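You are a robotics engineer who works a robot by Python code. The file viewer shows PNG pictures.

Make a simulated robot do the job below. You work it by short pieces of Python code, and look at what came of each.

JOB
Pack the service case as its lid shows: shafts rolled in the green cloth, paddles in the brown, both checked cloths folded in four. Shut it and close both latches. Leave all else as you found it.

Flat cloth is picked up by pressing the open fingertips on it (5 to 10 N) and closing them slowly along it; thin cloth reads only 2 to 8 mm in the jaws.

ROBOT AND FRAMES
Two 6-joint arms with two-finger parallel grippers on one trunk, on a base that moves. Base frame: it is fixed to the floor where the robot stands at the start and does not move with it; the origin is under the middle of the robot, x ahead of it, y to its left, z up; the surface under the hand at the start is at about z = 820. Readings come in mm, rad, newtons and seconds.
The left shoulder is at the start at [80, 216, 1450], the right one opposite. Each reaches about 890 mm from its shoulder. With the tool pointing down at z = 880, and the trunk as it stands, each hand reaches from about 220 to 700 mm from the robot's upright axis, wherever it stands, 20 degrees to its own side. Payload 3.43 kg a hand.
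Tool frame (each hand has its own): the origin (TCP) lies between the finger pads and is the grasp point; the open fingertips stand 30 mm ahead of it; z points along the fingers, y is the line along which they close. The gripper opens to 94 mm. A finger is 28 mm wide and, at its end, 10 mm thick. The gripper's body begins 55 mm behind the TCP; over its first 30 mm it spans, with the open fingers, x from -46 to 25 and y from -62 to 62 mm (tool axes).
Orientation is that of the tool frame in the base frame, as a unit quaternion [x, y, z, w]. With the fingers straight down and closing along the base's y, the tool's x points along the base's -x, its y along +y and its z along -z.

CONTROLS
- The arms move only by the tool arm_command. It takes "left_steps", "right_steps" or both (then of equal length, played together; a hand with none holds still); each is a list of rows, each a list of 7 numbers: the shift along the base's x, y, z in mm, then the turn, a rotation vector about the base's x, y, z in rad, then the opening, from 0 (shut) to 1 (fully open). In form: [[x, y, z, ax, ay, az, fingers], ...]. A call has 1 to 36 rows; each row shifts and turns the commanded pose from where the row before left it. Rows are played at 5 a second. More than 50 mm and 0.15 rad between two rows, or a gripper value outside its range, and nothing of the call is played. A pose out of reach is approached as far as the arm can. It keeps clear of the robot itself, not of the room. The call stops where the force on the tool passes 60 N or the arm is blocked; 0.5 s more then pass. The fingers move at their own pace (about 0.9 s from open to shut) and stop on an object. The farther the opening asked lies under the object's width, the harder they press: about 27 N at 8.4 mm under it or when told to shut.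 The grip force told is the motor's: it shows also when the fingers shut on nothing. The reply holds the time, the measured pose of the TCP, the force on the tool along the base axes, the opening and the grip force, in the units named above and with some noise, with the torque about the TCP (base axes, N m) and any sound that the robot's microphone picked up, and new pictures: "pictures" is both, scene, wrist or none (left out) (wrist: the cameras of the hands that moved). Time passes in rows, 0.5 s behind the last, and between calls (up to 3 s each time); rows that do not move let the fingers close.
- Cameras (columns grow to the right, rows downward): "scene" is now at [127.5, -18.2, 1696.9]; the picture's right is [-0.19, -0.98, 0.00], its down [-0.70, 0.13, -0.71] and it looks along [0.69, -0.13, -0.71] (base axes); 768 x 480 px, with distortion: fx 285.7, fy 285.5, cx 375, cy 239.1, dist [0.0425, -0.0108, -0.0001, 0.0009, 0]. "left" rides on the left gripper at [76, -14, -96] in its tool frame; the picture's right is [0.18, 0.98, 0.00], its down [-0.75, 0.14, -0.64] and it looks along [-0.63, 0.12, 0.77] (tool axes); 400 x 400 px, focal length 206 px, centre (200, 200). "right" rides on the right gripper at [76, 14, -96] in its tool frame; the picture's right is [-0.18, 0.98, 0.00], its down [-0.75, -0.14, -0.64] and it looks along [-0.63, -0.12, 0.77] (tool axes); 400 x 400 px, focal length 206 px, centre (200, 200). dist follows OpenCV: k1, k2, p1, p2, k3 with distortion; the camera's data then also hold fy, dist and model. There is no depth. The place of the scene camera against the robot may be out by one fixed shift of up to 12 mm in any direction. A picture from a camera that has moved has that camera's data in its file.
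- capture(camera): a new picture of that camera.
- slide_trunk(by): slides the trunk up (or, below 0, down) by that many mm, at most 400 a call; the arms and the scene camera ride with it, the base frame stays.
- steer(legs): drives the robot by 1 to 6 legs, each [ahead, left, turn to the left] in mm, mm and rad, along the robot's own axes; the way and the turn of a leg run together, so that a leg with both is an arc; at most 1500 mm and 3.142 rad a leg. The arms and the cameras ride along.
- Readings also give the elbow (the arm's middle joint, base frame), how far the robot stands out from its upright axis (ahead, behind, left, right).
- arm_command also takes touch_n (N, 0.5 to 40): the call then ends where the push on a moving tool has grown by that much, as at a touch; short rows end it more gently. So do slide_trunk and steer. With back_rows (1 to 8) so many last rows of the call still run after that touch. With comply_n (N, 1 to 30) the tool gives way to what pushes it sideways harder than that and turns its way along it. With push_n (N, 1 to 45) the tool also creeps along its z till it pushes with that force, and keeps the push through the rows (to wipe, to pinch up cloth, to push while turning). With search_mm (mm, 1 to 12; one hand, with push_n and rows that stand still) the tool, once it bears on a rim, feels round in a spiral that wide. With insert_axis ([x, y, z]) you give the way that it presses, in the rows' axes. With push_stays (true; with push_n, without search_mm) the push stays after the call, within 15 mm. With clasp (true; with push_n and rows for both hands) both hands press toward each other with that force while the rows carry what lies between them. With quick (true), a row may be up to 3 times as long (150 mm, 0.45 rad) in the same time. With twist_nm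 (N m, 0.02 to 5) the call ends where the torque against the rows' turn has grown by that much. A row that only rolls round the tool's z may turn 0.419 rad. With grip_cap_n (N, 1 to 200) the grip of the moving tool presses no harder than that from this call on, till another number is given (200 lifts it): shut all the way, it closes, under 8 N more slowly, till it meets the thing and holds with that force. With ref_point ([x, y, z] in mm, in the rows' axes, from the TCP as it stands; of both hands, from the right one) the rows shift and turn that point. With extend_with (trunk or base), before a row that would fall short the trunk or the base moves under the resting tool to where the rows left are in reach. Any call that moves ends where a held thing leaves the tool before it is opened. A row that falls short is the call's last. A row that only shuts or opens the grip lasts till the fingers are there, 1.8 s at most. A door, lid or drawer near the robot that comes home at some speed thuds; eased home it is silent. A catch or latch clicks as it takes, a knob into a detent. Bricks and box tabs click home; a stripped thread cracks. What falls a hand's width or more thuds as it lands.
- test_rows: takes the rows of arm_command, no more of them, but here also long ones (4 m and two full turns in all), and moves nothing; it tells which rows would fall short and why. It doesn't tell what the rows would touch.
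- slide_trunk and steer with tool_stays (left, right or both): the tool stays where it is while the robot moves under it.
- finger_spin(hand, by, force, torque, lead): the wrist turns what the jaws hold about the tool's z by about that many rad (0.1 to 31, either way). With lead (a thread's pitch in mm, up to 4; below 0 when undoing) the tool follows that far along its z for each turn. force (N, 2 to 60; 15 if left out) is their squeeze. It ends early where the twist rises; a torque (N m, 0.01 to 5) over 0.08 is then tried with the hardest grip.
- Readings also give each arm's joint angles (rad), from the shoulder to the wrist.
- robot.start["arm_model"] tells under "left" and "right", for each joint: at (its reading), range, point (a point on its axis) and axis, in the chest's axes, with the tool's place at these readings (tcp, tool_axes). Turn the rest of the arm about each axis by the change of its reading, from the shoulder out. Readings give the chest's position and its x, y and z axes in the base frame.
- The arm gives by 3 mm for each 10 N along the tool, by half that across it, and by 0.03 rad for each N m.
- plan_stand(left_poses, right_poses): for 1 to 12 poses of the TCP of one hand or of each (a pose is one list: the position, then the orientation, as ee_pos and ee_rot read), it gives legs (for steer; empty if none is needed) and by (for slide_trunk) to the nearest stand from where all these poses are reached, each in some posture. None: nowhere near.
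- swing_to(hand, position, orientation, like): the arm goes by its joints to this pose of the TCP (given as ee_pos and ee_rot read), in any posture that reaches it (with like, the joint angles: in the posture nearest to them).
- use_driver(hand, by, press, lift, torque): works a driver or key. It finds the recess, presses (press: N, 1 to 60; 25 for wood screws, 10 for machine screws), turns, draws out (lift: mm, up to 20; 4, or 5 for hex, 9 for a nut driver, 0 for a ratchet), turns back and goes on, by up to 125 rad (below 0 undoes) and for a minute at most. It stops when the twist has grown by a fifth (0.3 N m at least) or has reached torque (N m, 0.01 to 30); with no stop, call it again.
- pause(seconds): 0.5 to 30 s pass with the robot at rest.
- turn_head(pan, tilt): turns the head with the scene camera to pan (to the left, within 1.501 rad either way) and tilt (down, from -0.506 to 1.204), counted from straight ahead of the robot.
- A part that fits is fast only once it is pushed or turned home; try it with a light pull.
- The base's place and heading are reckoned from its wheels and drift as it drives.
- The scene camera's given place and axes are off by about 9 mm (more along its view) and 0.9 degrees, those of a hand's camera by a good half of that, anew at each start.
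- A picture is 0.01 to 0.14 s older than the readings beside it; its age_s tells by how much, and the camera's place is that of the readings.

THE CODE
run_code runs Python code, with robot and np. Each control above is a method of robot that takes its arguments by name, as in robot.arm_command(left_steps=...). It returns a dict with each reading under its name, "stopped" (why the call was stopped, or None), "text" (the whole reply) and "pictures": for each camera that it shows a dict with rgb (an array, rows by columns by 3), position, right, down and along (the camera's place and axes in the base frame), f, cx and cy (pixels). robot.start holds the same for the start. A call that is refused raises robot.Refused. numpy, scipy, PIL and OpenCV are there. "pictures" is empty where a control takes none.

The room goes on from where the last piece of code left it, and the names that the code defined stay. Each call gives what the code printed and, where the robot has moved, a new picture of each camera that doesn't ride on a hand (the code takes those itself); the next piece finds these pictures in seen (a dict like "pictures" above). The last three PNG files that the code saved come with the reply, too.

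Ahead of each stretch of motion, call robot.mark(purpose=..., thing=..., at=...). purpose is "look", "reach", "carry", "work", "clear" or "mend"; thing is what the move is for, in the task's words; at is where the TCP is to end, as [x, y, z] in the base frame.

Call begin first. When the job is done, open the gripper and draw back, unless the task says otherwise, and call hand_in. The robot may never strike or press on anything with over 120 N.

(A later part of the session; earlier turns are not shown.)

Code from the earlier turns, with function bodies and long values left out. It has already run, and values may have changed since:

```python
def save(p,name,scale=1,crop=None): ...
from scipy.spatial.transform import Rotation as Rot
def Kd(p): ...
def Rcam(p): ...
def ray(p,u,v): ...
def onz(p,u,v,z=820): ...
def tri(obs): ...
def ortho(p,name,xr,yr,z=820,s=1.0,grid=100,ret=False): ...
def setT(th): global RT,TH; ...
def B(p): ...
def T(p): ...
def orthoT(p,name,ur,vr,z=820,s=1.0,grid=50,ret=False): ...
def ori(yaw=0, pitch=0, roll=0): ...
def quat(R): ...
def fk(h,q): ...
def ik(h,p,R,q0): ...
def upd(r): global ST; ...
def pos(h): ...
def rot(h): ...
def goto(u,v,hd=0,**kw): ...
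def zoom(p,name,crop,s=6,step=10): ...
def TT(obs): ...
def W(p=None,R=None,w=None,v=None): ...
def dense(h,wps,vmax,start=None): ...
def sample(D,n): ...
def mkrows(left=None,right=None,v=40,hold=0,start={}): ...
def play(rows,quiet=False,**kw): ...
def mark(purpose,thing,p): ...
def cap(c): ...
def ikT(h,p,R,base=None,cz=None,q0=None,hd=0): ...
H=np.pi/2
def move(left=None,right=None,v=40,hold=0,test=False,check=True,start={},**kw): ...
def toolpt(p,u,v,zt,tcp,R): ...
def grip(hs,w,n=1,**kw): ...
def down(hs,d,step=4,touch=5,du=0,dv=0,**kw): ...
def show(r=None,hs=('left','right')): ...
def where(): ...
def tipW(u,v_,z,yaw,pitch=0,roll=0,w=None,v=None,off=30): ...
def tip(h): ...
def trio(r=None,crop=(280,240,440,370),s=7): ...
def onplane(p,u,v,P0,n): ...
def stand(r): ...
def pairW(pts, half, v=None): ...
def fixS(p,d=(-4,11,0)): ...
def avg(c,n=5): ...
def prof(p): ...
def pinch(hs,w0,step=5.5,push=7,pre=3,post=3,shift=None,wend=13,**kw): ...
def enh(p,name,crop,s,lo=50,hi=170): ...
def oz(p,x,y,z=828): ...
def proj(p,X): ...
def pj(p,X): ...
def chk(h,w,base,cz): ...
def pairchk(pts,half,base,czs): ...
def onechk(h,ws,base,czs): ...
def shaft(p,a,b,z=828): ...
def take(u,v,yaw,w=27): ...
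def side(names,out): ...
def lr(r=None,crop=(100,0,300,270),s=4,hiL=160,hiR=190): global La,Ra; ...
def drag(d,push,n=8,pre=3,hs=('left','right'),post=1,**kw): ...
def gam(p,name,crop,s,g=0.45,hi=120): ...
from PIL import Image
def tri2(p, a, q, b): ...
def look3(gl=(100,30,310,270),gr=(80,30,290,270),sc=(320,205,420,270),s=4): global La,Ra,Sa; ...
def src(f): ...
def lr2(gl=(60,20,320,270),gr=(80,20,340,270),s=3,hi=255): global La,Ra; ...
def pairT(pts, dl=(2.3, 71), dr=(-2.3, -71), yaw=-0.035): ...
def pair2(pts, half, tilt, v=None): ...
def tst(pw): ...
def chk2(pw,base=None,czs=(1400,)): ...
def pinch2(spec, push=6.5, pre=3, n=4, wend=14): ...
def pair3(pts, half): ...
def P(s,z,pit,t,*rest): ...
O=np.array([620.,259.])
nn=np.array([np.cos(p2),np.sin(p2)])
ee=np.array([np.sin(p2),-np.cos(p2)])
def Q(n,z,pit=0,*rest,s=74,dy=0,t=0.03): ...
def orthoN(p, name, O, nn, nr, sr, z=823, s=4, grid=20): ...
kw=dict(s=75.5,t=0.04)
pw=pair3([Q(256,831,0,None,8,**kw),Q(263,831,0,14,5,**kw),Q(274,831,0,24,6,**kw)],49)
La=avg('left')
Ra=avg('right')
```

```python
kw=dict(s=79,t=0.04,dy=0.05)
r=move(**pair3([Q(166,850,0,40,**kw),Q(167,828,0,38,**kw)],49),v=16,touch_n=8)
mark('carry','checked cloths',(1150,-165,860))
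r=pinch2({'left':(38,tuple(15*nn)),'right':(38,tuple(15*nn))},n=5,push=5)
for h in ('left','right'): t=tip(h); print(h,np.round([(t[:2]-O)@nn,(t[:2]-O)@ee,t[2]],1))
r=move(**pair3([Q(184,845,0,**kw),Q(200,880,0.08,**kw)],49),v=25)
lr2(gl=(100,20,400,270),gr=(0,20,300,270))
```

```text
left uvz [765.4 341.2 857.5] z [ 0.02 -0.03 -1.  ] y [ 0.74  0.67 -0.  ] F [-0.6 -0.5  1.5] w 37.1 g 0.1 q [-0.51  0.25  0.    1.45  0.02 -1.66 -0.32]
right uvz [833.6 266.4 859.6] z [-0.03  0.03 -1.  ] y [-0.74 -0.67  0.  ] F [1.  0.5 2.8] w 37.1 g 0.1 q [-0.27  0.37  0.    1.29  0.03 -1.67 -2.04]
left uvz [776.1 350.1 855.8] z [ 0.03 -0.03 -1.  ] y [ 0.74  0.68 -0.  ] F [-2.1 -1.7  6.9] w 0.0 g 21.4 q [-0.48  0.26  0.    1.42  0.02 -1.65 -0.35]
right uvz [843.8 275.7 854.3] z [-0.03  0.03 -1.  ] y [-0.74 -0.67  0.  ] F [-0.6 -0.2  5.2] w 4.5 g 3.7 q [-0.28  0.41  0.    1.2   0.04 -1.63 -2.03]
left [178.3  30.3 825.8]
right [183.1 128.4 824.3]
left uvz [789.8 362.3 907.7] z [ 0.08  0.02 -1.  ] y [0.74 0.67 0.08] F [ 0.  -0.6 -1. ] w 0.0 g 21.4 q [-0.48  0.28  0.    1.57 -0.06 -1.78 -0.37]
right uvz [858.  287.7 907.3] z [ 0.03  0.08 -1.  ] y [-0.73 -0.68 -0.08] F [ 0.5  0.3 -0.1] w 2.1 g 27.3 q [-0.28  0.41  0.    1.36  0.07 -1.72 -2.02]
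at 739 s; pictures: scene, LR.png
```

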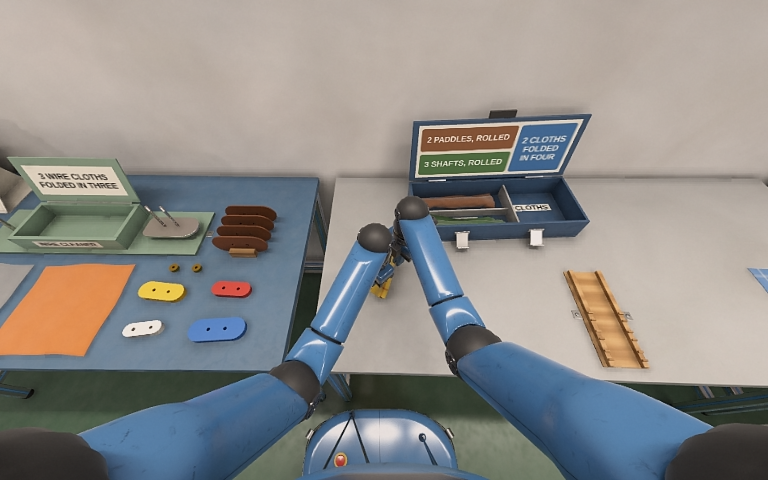

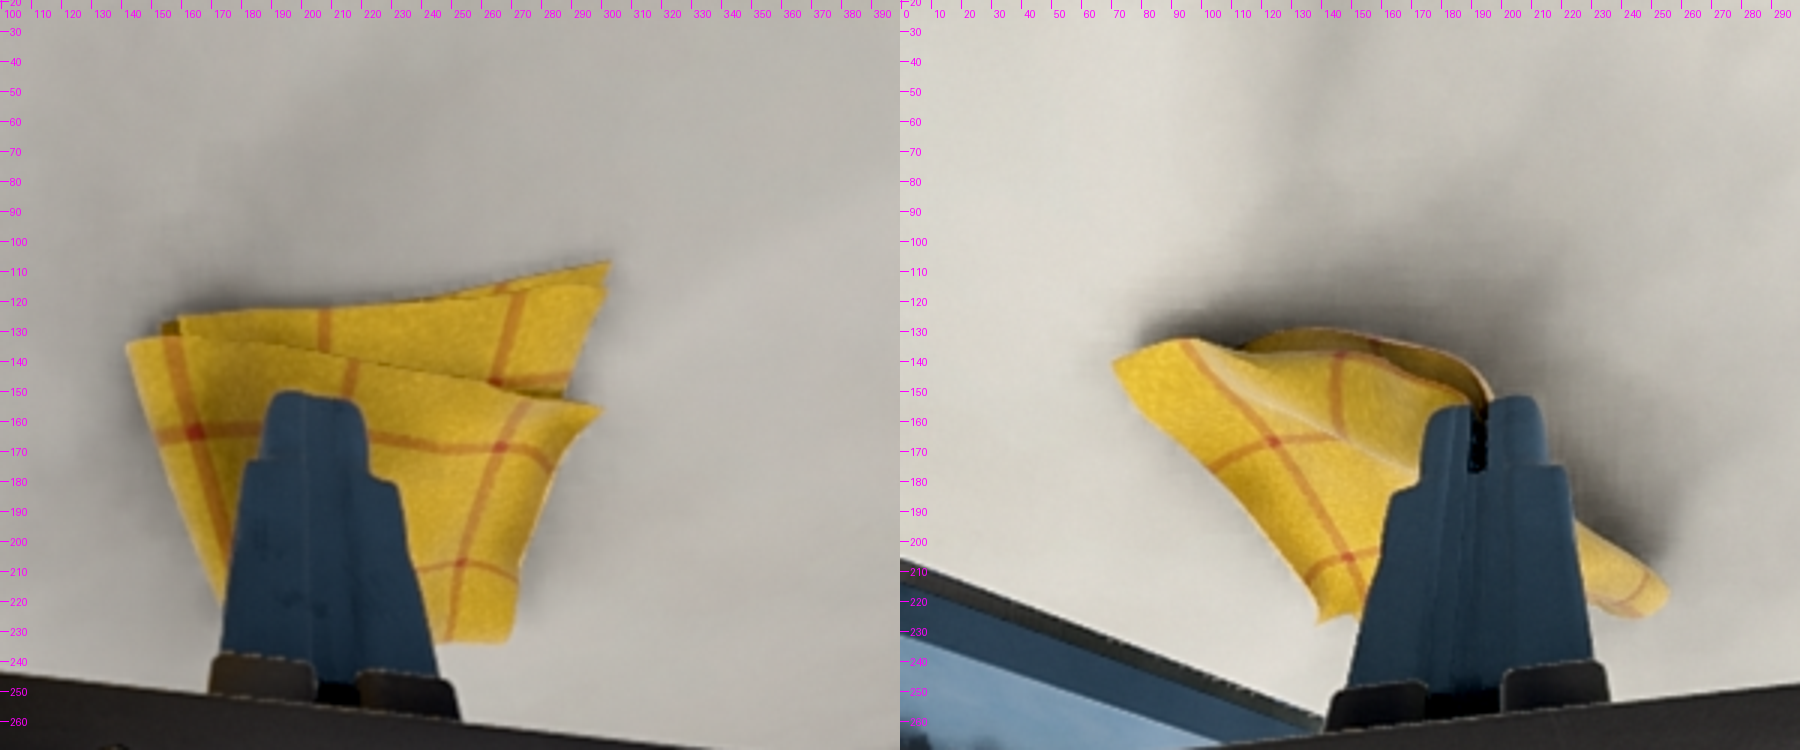

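```python
mark('mend','checked cloths',(765,341,853))
a1=pair3([Q(186,850,0.04,**kw),Q(178,832,0.04,**kw)],49)
b1=pair3([Q(180,880,0.1,30,**kw),Q(160,862,0.15,40,**kw)],50)
r=move(left=b1['left'],right=a1['right'],v=22)
La=avg('left');Ra=avg('right')
orthoN(La,'L.png',O,nn,(110,320),(-30,170),z=828);orthoN(Ra,'R.png',O,nn,(110,320),(-30,170),z=828);side(['L.png','R.png'],'LR.png')
gam(La,'L.png',(100,60,400,270),3,0.8,255);gam(Ra,'R.png',(0,60,300,270),3,0.8,255);side(['L.png','R.png'],'Z.png')
```

```text
left uvz [756.3 334.2 891.4] z [ 0.14  0.07 -0.99] y [0.73 0.67 0.15] F [ 0.1 -1.3  0.2] w 39.9 g 0.1 q [-0.6   0.22  0.    1.59 -0.14 -1.74 -0.26]
right uvz [840.  273.3 861.2] z [ 0.01  0.06 -1.  ] y [-0.74 -0.67 -0.04] F [ 0.8  0.7 -1.2] w 2.1 g 27.0 q [-0.26  0.36  0.    1.3   0.06 -1.64 -2.04]
at 741 s; pictures: scene, LR.png, Z.png
```

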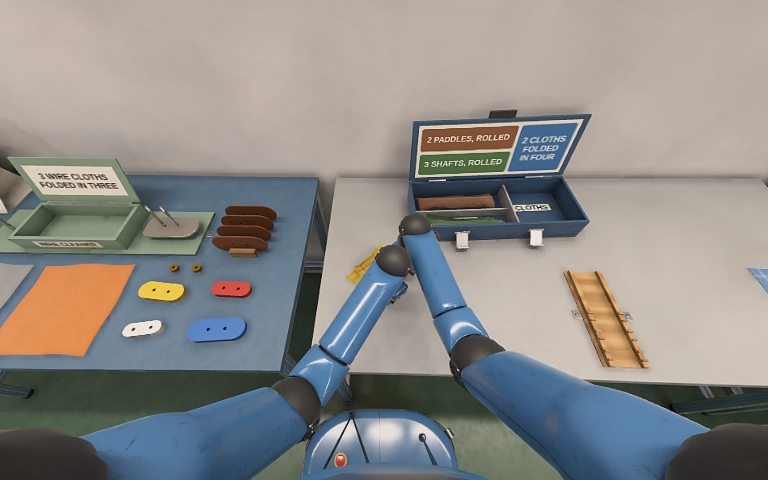

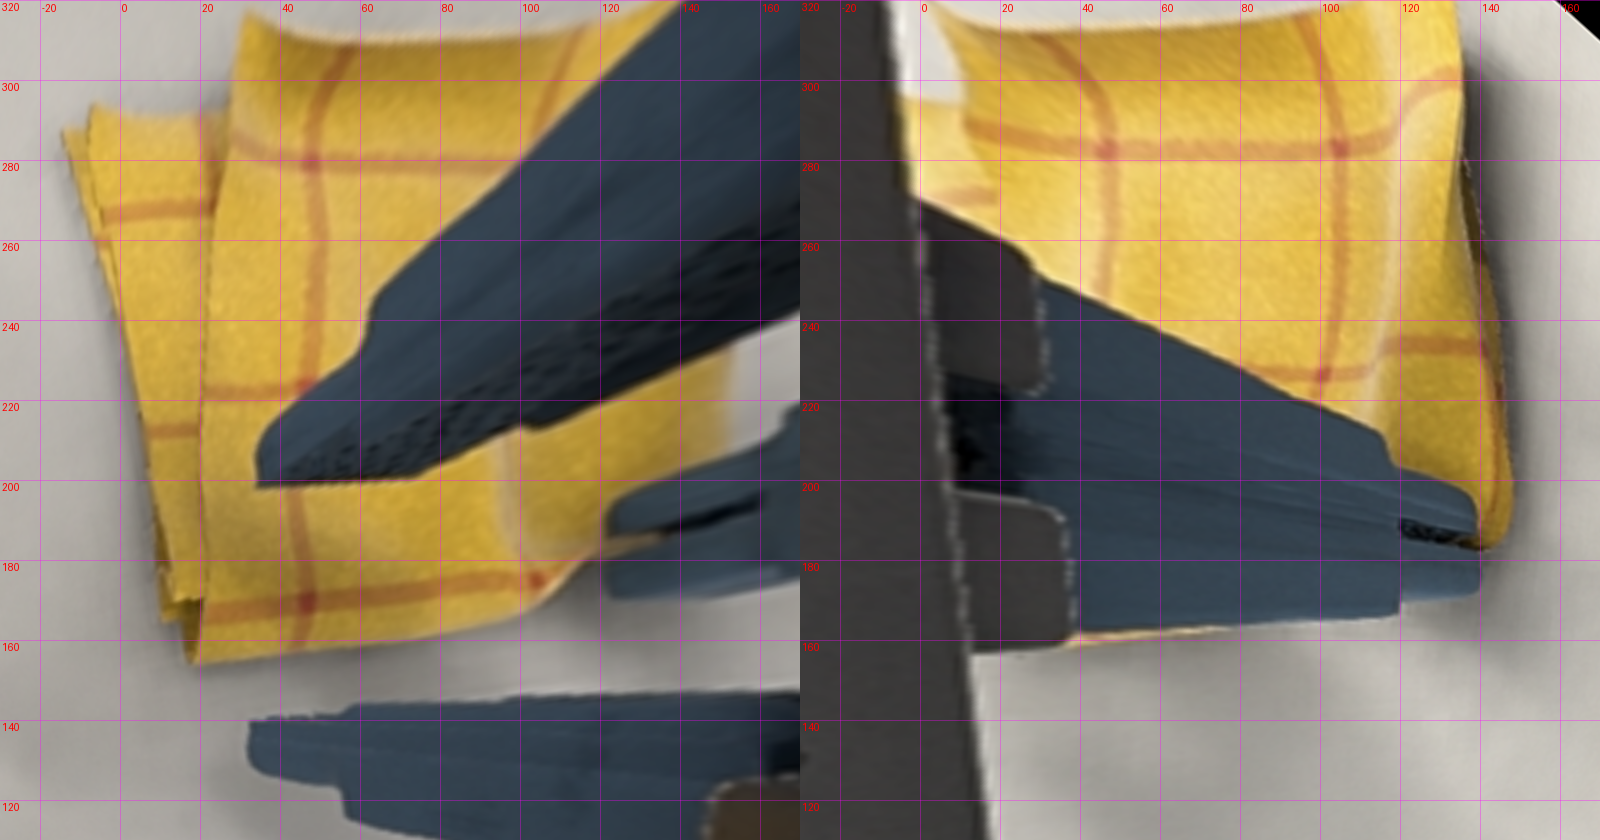

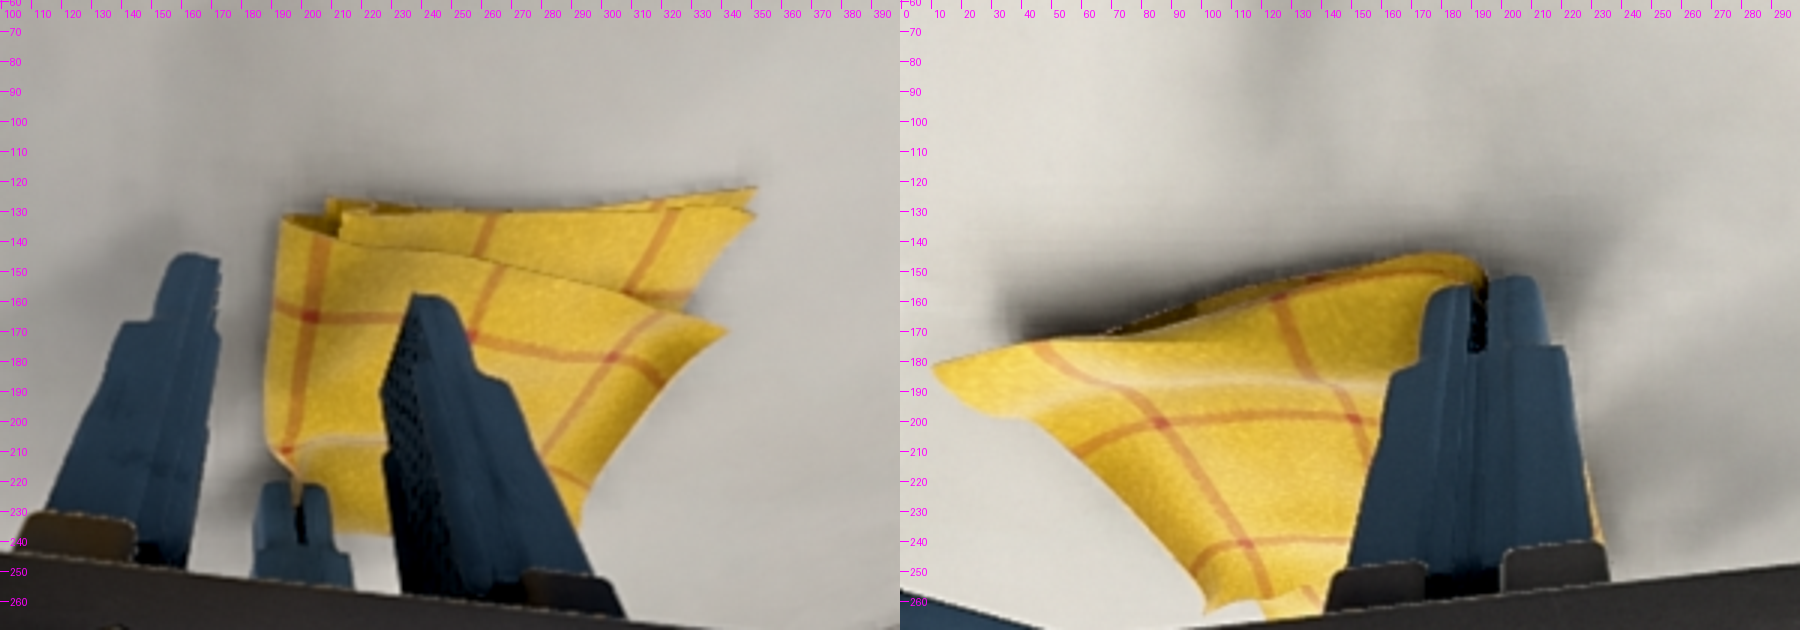

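```python
kw=dict(s=80,t=0.04,dy=0.05)
b1=pair3([Q(166,845,0.11,37,**kw),Q(166,829,0.11,37,**kw)],49)
r=move(left=b1['left'],v=14,touch_n=8)
r=pinch2({'left':(37,tuple(16*nn))},n=5,push=6.5)
t=tip('left'); print(np.round([(t[:2]-O)@nn,(t[:2]-O)@ee,t[2]],1))
r=grip('left',0,1)
La=avg('left');gam(La,'L.png',(100,60,400,270),3,0.8,255)
```

```text
left uvz [762.6 337.9 858.2] z [ 0.11  0.05 -0.99] y [0.73 0.67 0.11] F [-1.3  1.   0.4] w 36.8 g 0.1 q [-0.57  0.23  0.    1.48 -0.1  -1.64 -0.27]
left uvz [775.5 348.  854.8] z [ 0.11  0.04 -0.99] y [0.74 0.67 0.11] F [-2.8 -0.9  6.9] w 7.3 g 7.5 q [-0.54  0.24  0.    1.45 -0.1  -1.61 -0.31]
[180.   31.4 825. ]
left uvz [775.5 348.  854.8] z [ 0.11  0.04 -0.99] y [0.74 0.67 0.11] F [-2.6 -1.4  7.1] w 7.3 g 7.6 q [-0.54  0.24  0.    1.45 -0.1  -1.61 -0.31]
at 751 s; pictures: scene, L.png
```

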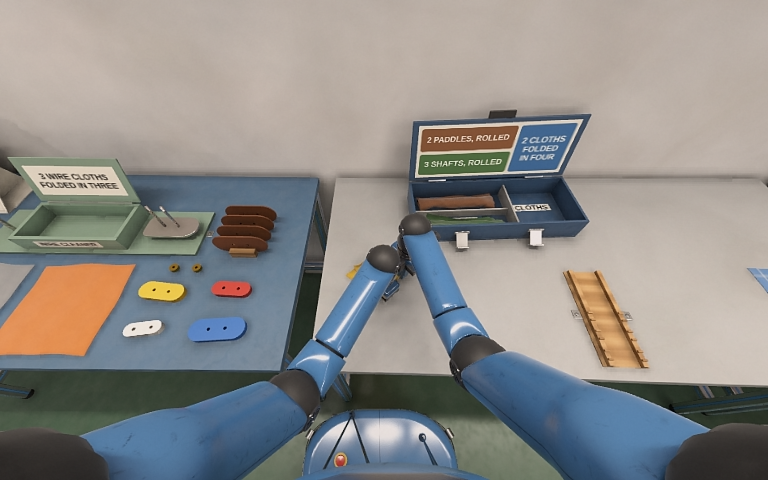

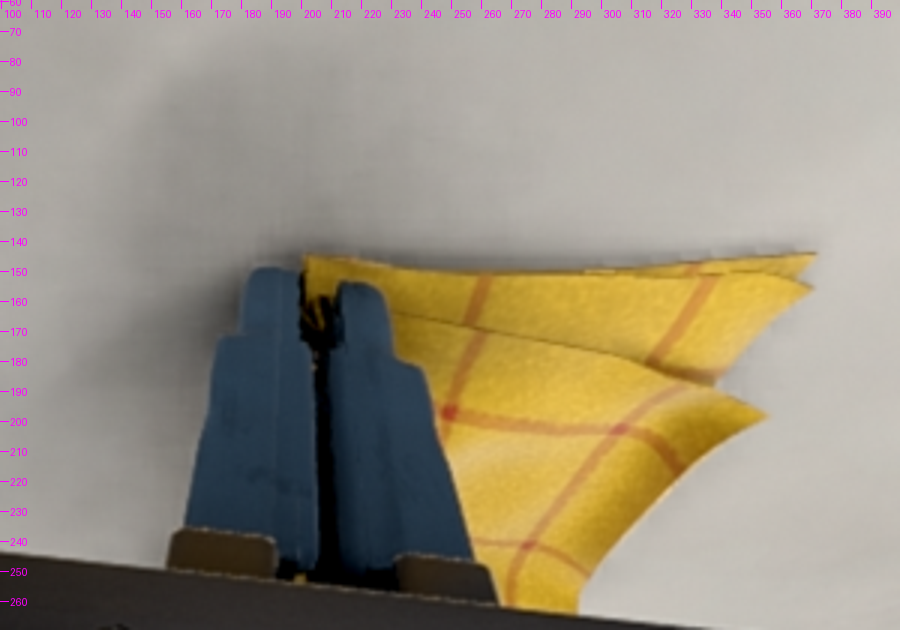

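```python
mark('carry','checked cloths',(1150,-165,860))
r=move(**pair3([Q(184,846,0.08,**kw),Q(205,890,0.12,**kw)],49),v=22)
lr2(gl=(100,20,400,270),gr=(0,20,300,270))
```

```text
left uvz [792.5 362.6 917.4] z [ 0.11  0.05 -0.99] y [0.73 0.67 0.12] F [-2.3  0.4 -1.4] w 2.4 g 27.2 q [-0.49  0.28  0.    1.59 -0.1  -1.79 -0.36]
right uvz [860.9 288.6 919.6] z [ 0.06  0.11 -0.99] y [-0.73 -0.67 -0.12] F [ 1.1 -0.8 -2.1] w 2.1 g 26.6 q [-0.27  0.4   0.    1.41  0.09 -1.73 -2.02]
at 753 s; pictures: scene, LR.png
```

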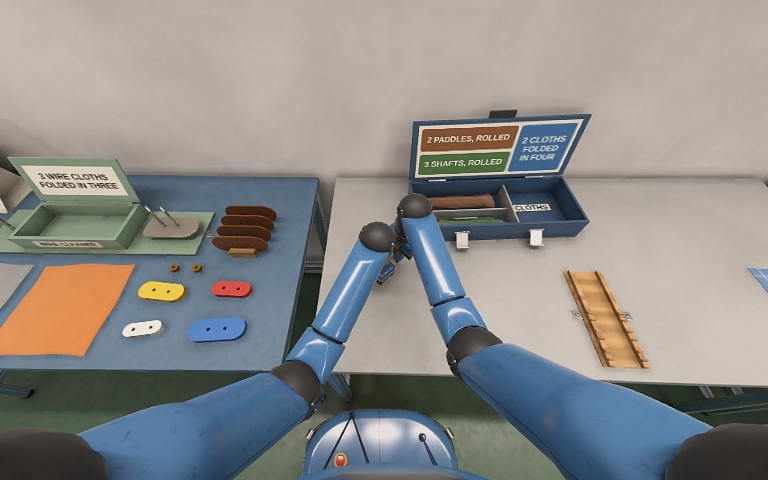

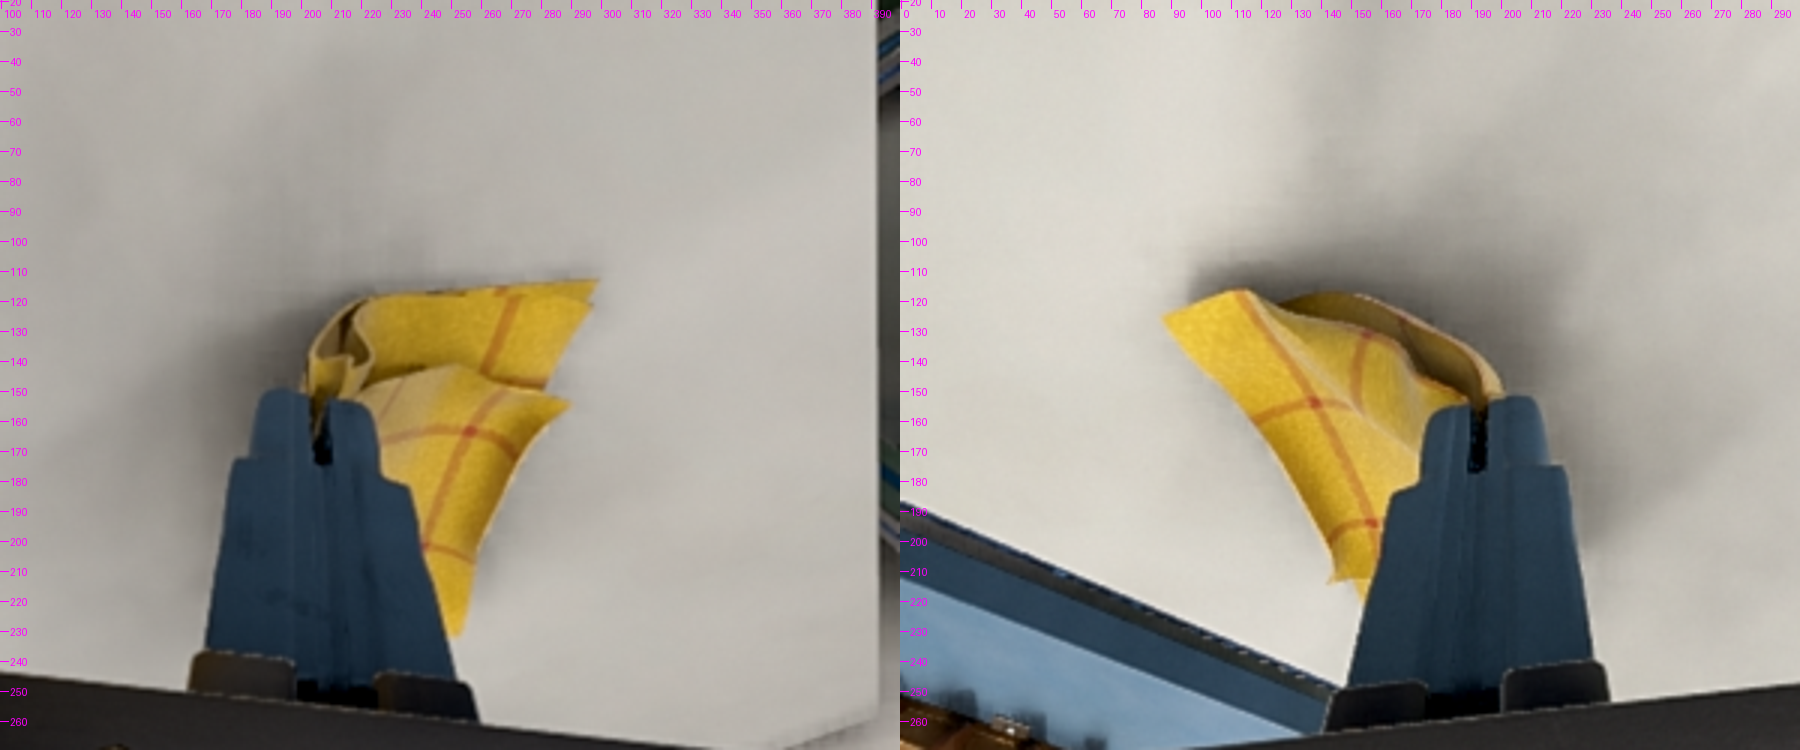

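```python
t=(0.04,0.04)
pw=pair3([(1010,-225,1052,0.035,0.55,t),(1020,-225,965,0.035,0.35,t),(1085,-225,895,0.035,0.3,t),(1150,-225,836,0.035,0.35,t),(1150,-225,836,0.035,0.45,t)],49)
chk2(pw,(430,-225),(1400,1370,1340))
pw=pair3([(850,348,960,0.4,0.3,t),(865,348,1052,0,0.55,t)],49)
chk2(pw,None,(1400,1370))
```

```text
1400  0.0(1.99,-1.78,-1.23)  0.0(1.98,-1.77,-1.30) |  0.0(1.70,-1.71,-1.21)  0.0(1.70,-1.70,-1.29) |  0.0(1.23,-1.44,-1.24)  0.0(1.22,-1.43,-1.32) |  0.0(0.55,-0.99,-1.23)  0.0(0.51,-0.96,-1.32) |  0.0(0.73,-0.96,-1.21)  0.0(0.71,-0.94,-1.31)
1370  0.0(2.02,-1.86,-1.25)  0.0(2.02,-1.85,-1.31) |  0.0(1.75,-1.79,-1.22)  0.0(1.75,-1.78,-1.30) |  0.0(1.31,-1.53,-1.24)  0.0(1.30,-1.52,-1.32) |  0.0(0.75,-1.13,-1.24)  0.0(0.73,-1.12,-1.33) |  0.0(0.89,-1.08,-1.22)  0.0(0.87,-1.07,-1.32)
1340  0.0(2.05,-1.95,-1.27)  0.0(2.05,-1.94,-1.33) |  0.0(1.80,-1.88,-1.23)  0.0(1.79,-1.87,-1.30) |  0.0(1.38,-1.62,-1.25)  0.0(1.36,-1.61,-1.32) |  0.0(0.89,-1.25,-1.25)  0.0(0.87,-1.23,-1.34) |  0.0(1.01,-1.19,-1.24)  0.0(0.99,-1.17,-1.33)
1400  0.0(1.78,-1.83,-0.81)  0.0(1.69,-1.75,-1.66) |  0.0(2.00,-1.78,-1.26)  0.0(2.00,-1.78,-1.26)
1370  0.0(1.83,-1.92,-0.83)  0.0(1.74,-1.83,-1.65) |  0.0(2.04,-1.86,-1.28)  0.0(2.04,-1.86,-1.28)
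at 753 s; pictures: none, as the robot has not moved
```

```python
pw=pair3([(850,335,960,0.5,0.28,t),(865,348,1055,0,0.5,t)],49)
r=move(**pw,v=45)
r=goto(428,-222,0.035)
where();show()
Sa=avg('scene');La=cap('left');Ra=cap('right')
orthoT(fixS(Sa,(-8,11,0)),'S.png',(900,1250),(-420,60),z=904,s=2.5)
enh(La,'L.png',(0,0,400,270),2,0,220);enh(Ra,'R.png',(0,0,400,270),2,0,240);side(['L.png','R.png'],'LR.png')
```

```text
left uvz [ 850.9  398.5 1080.4] z [ 0.48 -0.04 -0.87] y [0.88 0.   0.48] F [-3.8 -0.3 -0.4] w 2.4 g 26.9 q [-0.4   0.33  0.    1.99 -0.16 -1.84 -1.26]
right uvz [ 850.9  297.7 1080.9] z [ 0.48  0.04 -0.88] y [-0.88  0.   -0.48] F [ 0.8  0.9 -1.3] w 2.1 g 27.3 q [-0.39  0.34  0.    1.99 -0.15 -1.84 -1.26]
base [ 439. -227.] 0.033 chest z 1400.5 t 758.3
left uvz [ 992.1 -159.3 1081. ] z [ 0.48 -0.02 -0.87] y [0.88 0.03 0.48] F [-0.3 -0.   0. ] w 2.4 g 26.4 q [-0.4   0.34  0.    1.99 -0.16 -1.84 -1.26]
right uvz [ 994.9 -260.2 1081.5] z [ 0.48  0.05 -0.88] y [-0.88 -0.03 -0.48] F [ 2.1  0.5 -1.4] w 2.1 g 26.9 q [-0.39  0.34  0.    1.99 -0.15 -1.84 -1.26]
at 759 s; pictures: scene, S.png, LR.png
```

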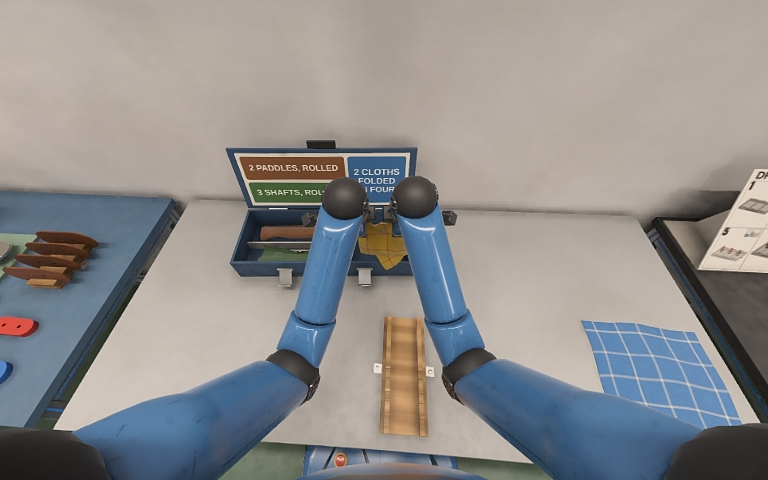

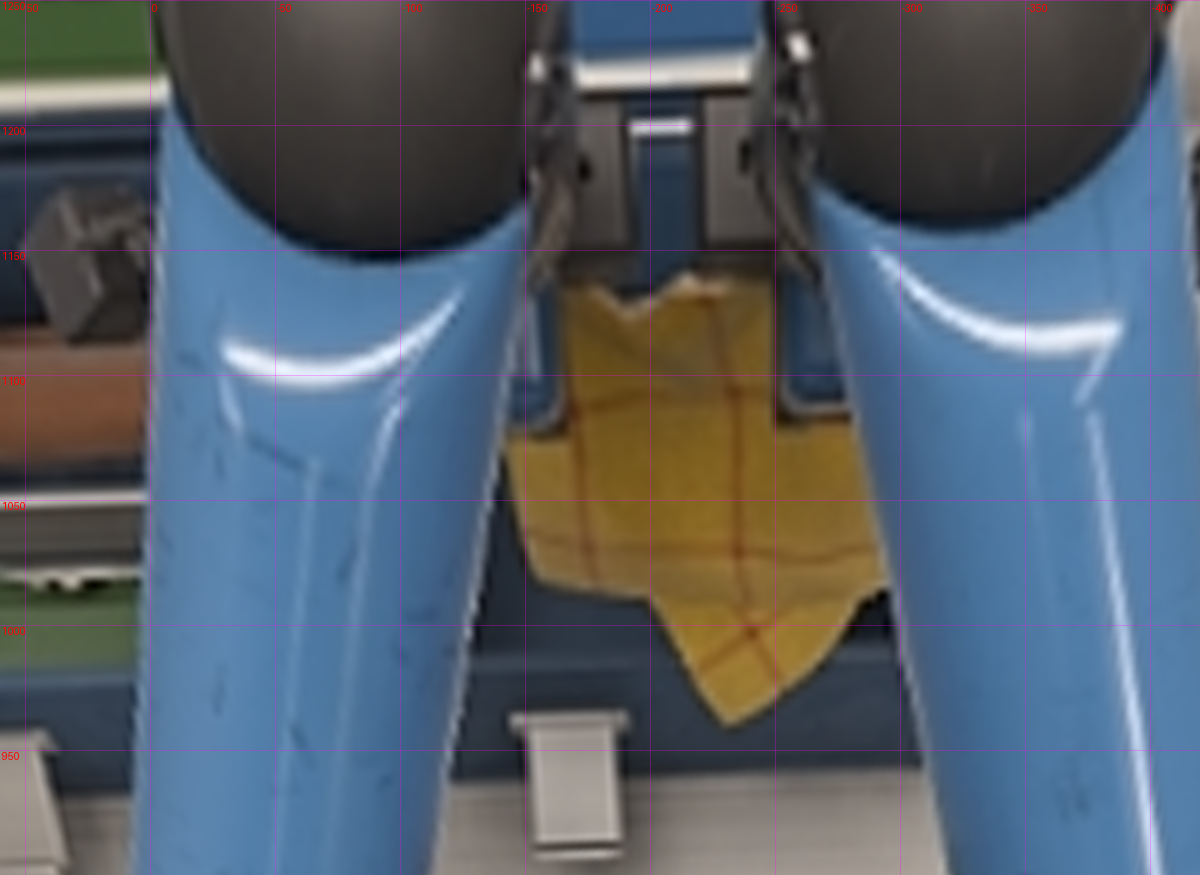

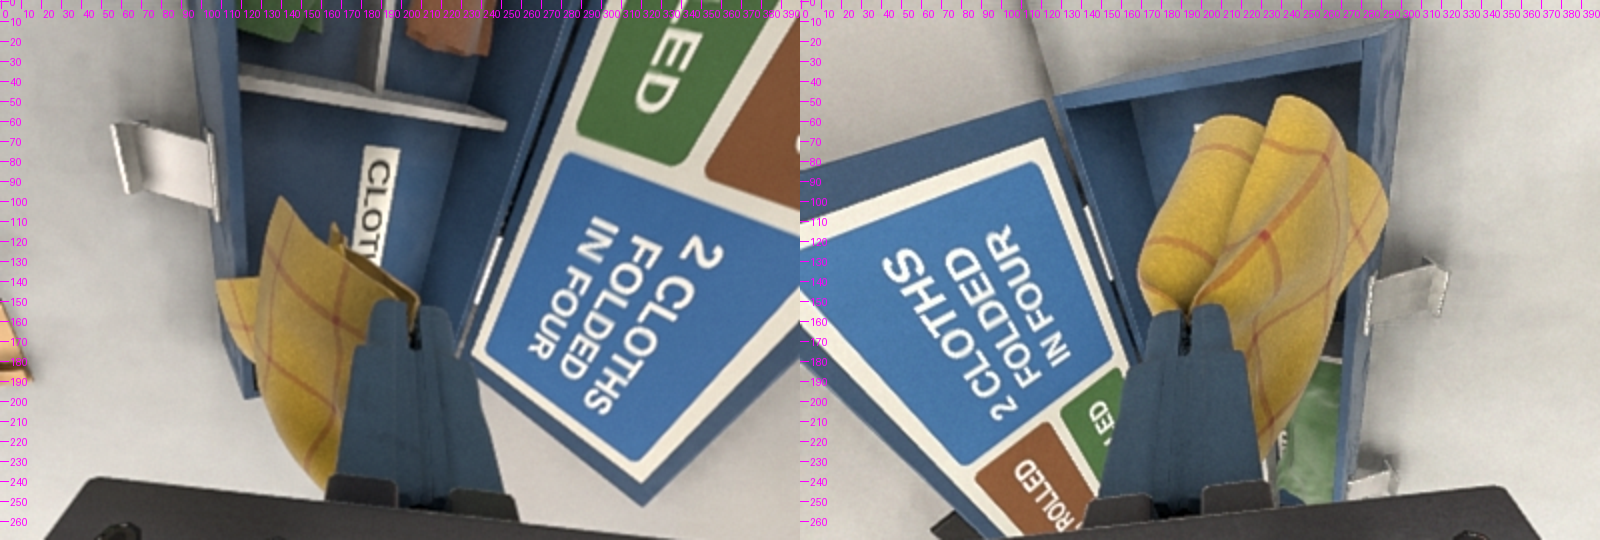

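```python
def pair4(pts,half=49,tilt=0.04):
    # pts: (u,v,z of the RIGHT tip, yaw, roll, pitch[,wL,wR,speed,advL])
    L=[];Rr=[]
    for p in pts:
        u,y,z,yaw,roll,pit=p[:6]; ex=list(p[6:])+[None]*4; wL,wR,sp,adv=ex[:4]
        Z=Rot.from_euler('z',yaw).as_matrix()@Rot.from_euler('x',roll).as_matrix()
        for lst,sg,w in((L,1,wL),(Rr,-1,wR)):
            Rt=Z@Rot.from_euler('y',-pit).as_matrix()@Rot.from_euler('x',-sg*tilt).as_matrix()@(RT.T@ori(-sg*H,0))
            c=np.array([u,y,z])+Z@np.array([0,(sg+1)*half,0])
            if sg==1 and adv: c=c+Z@np.array([0,0,-adv])
            lst.append(W(c-30*Rt[:,2],RT@Rt,w,sp))
    return dict(left=L,right=Rr)
for roll in (-0.6,-0.75):
  for pit in (0.0,0.2,0.35):
    pw=pair4([(1040,-245,1060,0.035,roll/2,0.45),(1070,-230,1040,0.035,roll,pit)])
    print(roll,pit); chk2(pw); print(tst(pw)[:200])
```

```text
-0.6 0.0
1400  0.0(1.89,-1.69,-1.22)  0.0(1.74,-1.90,-1.36) |  0.0(1.25,-1.77,-1.38)  0.0(0.80,-1.99,-1.21)
every row is in reach
-0.6 0.2
1400  0.0(1.89,-1.69,-1.22)  0.0(1.74,-1.90,-1.36) |  0.0(1.47,-1.64,-1.33)  0.0(1.12,-1.95,-1.30)
every row is in reach
-0.6 0.35
1400  0.0(1.89,-1.69,-1.22)  0.0(1.74,-1.90,-1.36) |  0.0(1.60,-1.51,-1.31)  0.0(1.29,-1.87,-1.35)
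every row is in reach
-0.75 0.0
1400  0.0(1.88,-1.64,-1.21)  0.0(1.70,-1.90,-1.39) |  0.0(1.16,-1.69,-1.44)  0.0(0.55,-1.94,-1.14)
every row is in reach
-0.75 0.2
1400  0.0(1.88,-1.64,-1.21)  0.0(1.70,-1.90,-1.39) |  0.0(1.40,-1.55,-1.39)  0.0(0.97,-1.93,-1.29)
every row is in reach
-0.75 0.35
1400  0.0(1.88,-1.64,-1.21)  0.0(1.70,-1.90,-1.39) |  0.0(1.53,-1.42,-1.36)  0.0(1.17,-1.86,-1.35)
every row is in reach
at 759 s; pictures: scene
```

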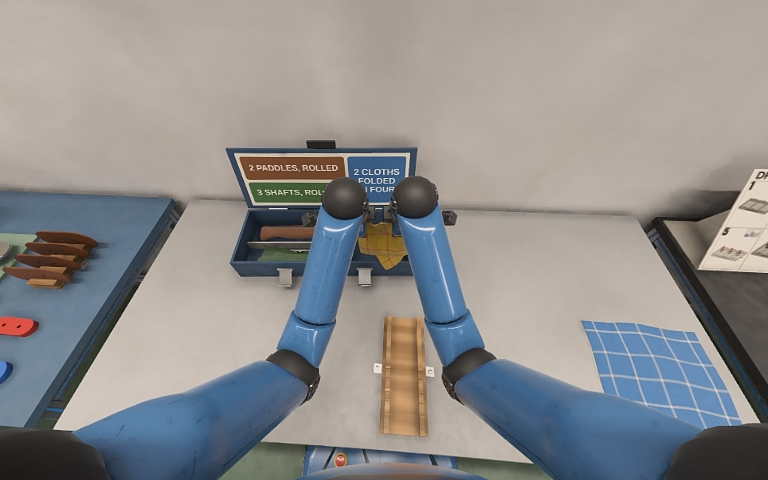

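```python
for f in [pair4,pair3,pair2,pairW,tipW,move,grip,pinch,pinch2,down,drag,mark,cap,avg,lr2,look3,orthoT,orthoN,enh,gam,goto,tst,chk2,Q,fixS,oz,tri2]:
    try:
        print(src(f))
    except Exception as e:
        print(f,e)
```

```text
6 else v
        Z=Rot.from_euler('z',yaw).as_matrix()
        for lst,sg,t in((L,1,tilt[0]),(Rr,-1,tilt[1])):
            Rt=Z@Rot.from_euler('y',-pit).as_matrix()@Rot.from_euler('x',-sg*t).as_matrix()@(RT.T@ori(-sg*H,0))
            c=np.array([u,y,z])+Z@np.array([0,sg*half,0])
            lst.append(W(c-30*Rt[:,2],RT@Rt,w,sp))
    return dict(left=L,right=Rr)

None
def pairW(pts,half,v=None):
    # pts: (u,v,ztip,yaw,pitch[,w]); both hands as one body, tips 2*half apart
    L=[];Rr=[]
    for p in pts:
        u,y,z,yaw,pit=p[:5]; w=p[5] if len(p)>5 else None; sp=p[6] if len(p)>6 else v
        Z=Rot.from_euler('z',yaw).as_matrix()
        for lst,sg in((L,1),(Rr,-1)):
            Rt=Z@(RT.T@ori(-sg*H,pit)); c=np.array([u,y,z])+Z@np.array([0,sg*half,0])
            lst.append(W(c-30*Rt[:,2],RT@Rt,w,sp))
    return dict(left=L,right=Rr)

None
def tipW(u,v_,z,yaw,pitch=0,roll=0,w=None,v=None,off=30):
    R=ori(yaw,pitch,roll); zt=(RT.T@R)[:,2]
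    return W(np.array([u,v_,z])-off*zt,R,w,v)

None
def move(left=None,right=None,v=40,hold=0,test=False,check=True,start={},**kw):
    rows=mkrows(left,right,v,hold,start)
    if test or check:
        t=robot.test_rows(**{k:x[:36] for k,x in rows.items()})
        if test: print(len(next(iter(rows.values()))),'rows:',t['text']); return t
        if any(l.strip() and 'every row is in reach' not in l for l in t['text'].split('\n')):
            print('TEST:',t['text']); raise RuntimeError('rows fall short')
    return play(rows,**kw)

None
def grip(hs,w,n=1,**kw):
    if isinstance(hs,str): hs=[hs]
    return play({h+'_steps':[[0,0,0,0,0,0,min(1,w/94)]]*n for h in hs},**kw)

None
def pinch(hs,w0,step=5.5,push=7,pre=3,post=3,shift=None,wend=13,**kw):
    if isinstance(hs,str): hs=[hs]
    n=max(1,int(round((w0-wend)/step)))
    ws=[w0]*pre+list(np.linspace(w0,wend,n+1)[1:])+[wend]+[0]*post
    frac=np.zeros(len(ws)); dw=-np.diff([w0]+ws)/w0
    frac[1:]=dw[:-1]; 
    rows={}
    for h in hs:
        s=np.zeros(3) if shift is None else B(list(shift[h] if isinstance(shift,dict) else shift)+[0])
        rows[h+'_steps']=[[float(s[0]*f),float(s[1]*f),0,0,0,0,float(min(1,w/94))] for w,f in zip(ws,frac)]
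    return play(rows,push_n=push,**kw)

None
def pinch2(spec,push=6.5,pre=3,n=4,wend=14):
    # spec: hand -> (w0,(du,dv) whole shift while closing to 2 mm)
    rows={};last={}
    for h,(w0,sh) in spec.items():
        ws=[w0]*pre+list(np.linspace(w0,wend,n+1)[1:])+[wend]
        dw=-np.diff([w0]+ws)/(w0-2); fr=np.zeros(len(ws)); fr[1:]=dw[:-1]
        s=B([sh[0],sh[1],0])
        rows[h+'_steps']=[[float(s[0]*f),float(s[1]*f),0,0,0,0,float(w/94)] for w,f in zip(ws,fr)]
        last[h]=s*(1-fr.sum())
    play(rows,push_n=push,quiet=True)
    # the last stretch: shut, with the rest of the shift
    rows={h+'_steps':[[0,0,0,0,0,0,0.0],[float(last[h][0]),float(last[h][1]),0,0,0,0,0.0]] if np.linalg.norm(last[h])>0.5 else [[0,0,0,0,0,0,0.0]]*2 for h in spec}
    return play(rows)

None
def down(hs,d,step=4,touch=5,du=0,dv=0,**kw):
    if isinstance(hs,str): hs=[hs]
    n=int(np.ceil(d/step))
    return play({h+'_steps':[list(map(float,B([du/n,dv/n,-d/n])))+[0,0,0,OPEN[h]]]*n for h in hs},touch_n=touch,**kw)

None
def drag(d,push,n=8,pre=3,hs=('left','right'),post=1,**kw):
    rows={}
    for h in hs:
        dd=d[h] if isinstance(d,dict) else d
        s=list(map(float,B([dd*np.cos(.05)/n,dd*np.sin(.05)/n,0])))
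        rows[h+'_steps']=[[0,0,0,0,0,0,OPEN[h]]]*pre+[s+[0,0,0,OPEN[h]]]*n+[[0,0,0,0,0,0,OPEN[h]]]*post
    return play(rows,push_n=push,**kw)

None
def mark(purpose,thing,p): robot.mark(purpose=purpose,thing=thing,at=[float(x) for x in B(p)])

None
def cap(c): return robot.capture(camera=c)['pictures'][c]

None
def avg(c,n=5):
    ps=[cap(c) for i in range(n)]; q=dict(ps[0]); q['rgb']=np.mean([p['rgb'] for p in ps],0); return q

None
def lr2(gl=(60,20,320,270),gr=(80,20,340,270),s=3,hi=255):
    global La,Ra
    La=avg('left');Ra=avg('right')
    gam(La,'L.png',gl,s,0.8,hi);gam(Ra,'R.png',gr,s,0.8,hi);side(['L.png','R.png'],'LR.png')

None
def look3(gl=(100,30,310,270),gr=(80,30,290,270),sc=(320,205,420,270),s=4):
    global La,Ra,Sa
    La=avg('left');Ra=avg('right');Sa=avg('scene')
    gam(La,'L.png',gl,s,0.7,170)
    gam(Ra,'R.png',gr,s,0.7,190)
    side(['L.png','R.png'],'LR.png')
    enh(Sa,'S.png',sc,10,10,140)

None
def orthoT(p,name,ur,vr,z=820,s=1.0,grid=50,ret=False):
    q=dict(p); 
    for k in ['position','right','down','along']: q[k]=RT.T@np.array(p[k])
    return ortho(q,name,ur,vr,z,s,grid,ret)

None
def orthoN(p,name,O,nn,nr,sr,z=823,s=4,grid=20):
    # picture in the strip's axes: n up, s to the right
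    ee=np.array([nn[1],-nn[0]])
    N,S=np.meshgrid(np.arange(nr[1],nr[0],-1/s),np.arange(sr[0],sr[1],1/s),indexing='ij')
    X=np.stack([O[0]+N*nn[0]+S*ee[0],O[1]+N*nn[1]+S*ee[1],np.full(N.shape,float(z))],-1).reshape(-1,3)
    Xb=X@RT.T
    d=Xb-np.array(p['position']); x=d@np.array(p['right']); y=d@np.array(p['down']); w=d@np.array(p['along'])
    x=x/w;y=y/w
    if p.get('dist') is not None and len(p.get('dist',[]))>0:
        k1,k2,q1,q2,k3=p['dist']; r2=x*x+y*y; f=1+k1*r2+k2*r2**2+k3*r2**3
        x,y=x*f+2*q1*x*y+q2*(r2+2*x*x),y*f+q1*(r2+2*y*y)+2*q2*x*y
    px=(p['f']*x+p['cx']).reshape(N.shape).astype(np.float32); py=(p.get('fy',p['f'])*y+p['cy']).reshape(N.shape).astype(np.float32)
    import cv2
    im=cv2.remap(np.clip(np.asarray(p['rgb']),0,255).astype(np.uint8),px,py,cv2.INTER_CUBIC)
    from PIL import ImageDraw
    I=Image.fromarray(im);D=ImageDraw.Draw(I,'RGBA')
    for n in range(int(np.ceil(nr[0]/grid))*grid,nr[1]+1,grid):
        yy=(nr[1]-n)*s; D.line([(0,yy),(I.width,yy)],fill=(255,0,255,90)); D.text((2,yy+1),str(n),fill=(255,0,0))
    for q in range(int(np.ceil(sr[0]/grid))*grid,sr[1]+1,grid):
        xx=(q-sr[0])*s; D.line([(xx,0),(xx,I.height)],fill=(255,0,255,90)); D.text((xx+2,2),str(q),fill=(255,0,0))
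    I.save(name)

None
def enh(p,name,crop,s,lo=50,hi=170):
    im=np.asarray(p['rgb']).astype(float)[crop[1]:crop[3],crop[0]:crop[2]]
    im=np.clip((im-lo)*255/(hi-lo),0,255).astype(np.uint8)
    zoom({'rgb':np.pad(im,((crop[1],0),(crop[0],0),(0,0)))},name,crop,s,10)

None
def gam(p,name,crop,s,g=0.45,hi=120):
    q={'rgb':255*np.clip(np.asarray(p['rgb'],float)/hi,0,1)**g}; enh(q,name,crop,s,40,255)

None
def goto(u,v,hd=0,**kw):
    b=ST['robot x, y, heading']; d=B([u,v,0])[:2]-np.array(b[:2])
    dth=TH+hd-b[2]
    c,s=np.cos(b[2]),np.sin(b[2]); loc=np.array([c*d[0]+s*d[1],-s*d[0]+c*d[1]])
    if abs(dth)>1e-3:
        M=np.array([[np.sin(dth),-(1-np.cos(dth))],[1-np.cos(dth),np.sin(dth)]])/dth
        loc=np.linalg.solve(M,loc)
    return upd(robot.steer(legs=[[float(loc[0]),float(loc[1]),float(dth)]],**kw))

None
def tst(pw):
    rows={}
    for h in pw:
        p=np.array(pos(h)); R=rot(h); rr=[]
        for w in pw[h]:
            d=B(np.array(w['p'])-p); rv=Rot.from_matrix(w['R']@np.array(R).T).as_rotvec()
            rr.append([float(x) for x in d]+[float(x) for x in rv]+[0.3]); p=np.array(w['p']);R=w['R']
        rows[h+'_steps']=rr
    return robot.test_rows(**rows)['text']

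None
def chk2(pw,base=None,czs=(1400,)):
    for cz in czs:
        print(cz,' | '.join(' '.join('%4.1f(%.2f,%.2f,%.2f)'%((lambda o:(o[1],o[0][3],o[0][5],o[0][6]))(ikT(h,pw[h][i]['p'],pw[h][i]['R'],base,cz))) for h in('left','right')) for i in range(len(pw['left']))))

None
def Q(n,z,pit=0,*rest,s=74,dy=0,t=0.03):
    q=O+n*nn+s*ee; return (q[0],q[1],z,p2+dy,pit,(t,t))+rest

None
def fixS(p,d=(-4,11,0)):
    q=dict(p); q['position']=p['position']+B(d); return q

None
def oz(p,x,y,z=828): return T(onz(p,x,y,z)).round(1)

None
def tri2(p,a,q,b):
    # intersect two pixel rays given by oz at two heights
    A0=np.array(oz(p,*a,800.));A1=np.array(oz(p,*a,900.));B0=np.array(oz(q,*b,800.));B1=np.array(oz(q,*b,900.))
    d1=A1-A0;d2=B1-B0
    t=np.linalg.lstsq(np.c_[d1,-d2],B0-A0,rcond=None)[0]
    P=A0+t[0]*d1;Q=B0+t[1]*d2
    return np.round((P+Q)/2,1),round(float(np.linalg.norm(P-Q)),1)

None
at 759 s; pictures: none, as the robot has not moved
```

```python
for f in [pair4,pair3,mkrows,play,W,ori]:
    try: print(src(f))
    except Exception as e: print(f,e)
show()
La=avg('left');Ra=avg('right');Sa=avg('scene')
gam(La,'L.png',(0,0,400,400),2,0.8,255);gam(Ra,'R.png',(0,0,400,400),2,0.8,255);side(['L.png','R.png'],'LR.png')
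Image.fromarray(np.clip(Sa['rgb'],0,255).astype(np.uint8)).resize((1536,960),Image.LANCZOS).save('S.png')
```

```text
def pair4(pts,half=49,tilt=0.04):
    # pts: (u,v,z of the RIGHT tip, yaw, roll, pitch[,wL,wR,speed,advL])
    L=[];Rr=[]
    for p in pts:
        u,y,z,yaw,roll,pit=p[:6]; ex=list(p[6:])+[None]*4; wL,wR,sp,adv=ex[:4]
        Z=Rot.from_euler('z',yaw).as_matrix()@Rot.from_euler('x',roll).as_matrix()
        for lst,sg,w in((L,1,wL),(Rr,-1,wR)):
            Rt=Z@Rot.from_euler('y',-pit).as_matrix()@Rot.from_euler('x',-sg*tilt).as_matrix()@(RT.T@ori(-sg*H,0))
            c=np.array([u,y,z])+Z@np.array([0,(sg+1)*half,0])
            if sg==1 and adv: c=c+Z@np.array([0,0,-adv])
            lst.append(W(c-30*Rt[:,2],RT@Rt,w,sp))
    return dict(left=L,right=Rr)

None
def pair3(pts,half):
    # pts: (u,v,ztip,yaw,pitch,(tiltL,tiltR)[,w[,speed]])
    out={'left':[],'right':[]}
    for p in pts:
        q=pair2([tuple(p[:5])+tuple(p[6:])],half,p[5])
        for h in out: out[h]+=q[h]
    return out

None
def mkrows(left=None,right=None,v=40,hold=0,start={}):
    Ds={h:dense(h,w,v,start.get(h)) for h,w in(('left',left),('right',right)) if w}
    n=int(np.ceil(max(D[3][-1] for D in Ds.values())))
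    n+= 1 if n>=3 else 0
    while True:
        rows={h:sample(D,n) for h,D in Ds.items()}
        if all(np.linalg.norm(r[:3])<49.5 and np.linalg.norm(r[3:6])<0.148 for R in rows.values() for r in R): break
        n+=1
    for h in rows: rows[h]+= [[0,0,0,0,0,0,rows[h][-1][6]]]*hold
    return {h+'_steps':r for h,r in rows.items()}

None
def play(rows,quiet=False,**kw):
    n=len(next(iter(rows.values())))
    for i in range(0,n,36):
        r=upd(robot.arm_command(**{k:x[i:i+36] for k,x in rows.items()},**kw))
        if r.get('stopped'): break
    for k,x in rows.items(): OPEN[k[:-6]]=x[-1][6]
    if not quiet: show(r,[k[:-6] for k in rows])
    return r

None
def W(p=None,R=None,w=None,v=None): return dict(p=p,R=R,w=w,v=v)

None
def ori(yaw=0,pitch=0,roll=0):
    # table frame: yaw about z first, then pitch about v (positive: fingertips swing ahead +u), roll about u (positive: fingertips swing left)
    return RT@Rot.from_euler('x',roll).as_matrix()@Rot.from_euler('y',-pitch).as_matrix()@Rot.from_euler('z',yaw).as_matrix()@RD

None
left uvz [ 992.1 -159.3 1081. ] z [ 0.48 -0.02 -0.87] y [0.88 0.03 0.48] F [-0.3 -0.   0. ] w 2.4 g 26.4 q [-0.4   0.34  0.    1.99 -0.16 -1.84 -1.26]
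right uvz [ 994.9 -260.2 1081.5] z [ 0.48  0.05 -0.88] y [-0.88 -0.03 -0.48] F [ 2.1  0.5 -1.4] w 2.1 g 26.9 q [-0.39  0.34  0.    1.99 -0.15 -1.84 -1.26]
at 759 s; pictures: LR.png, S.png
```

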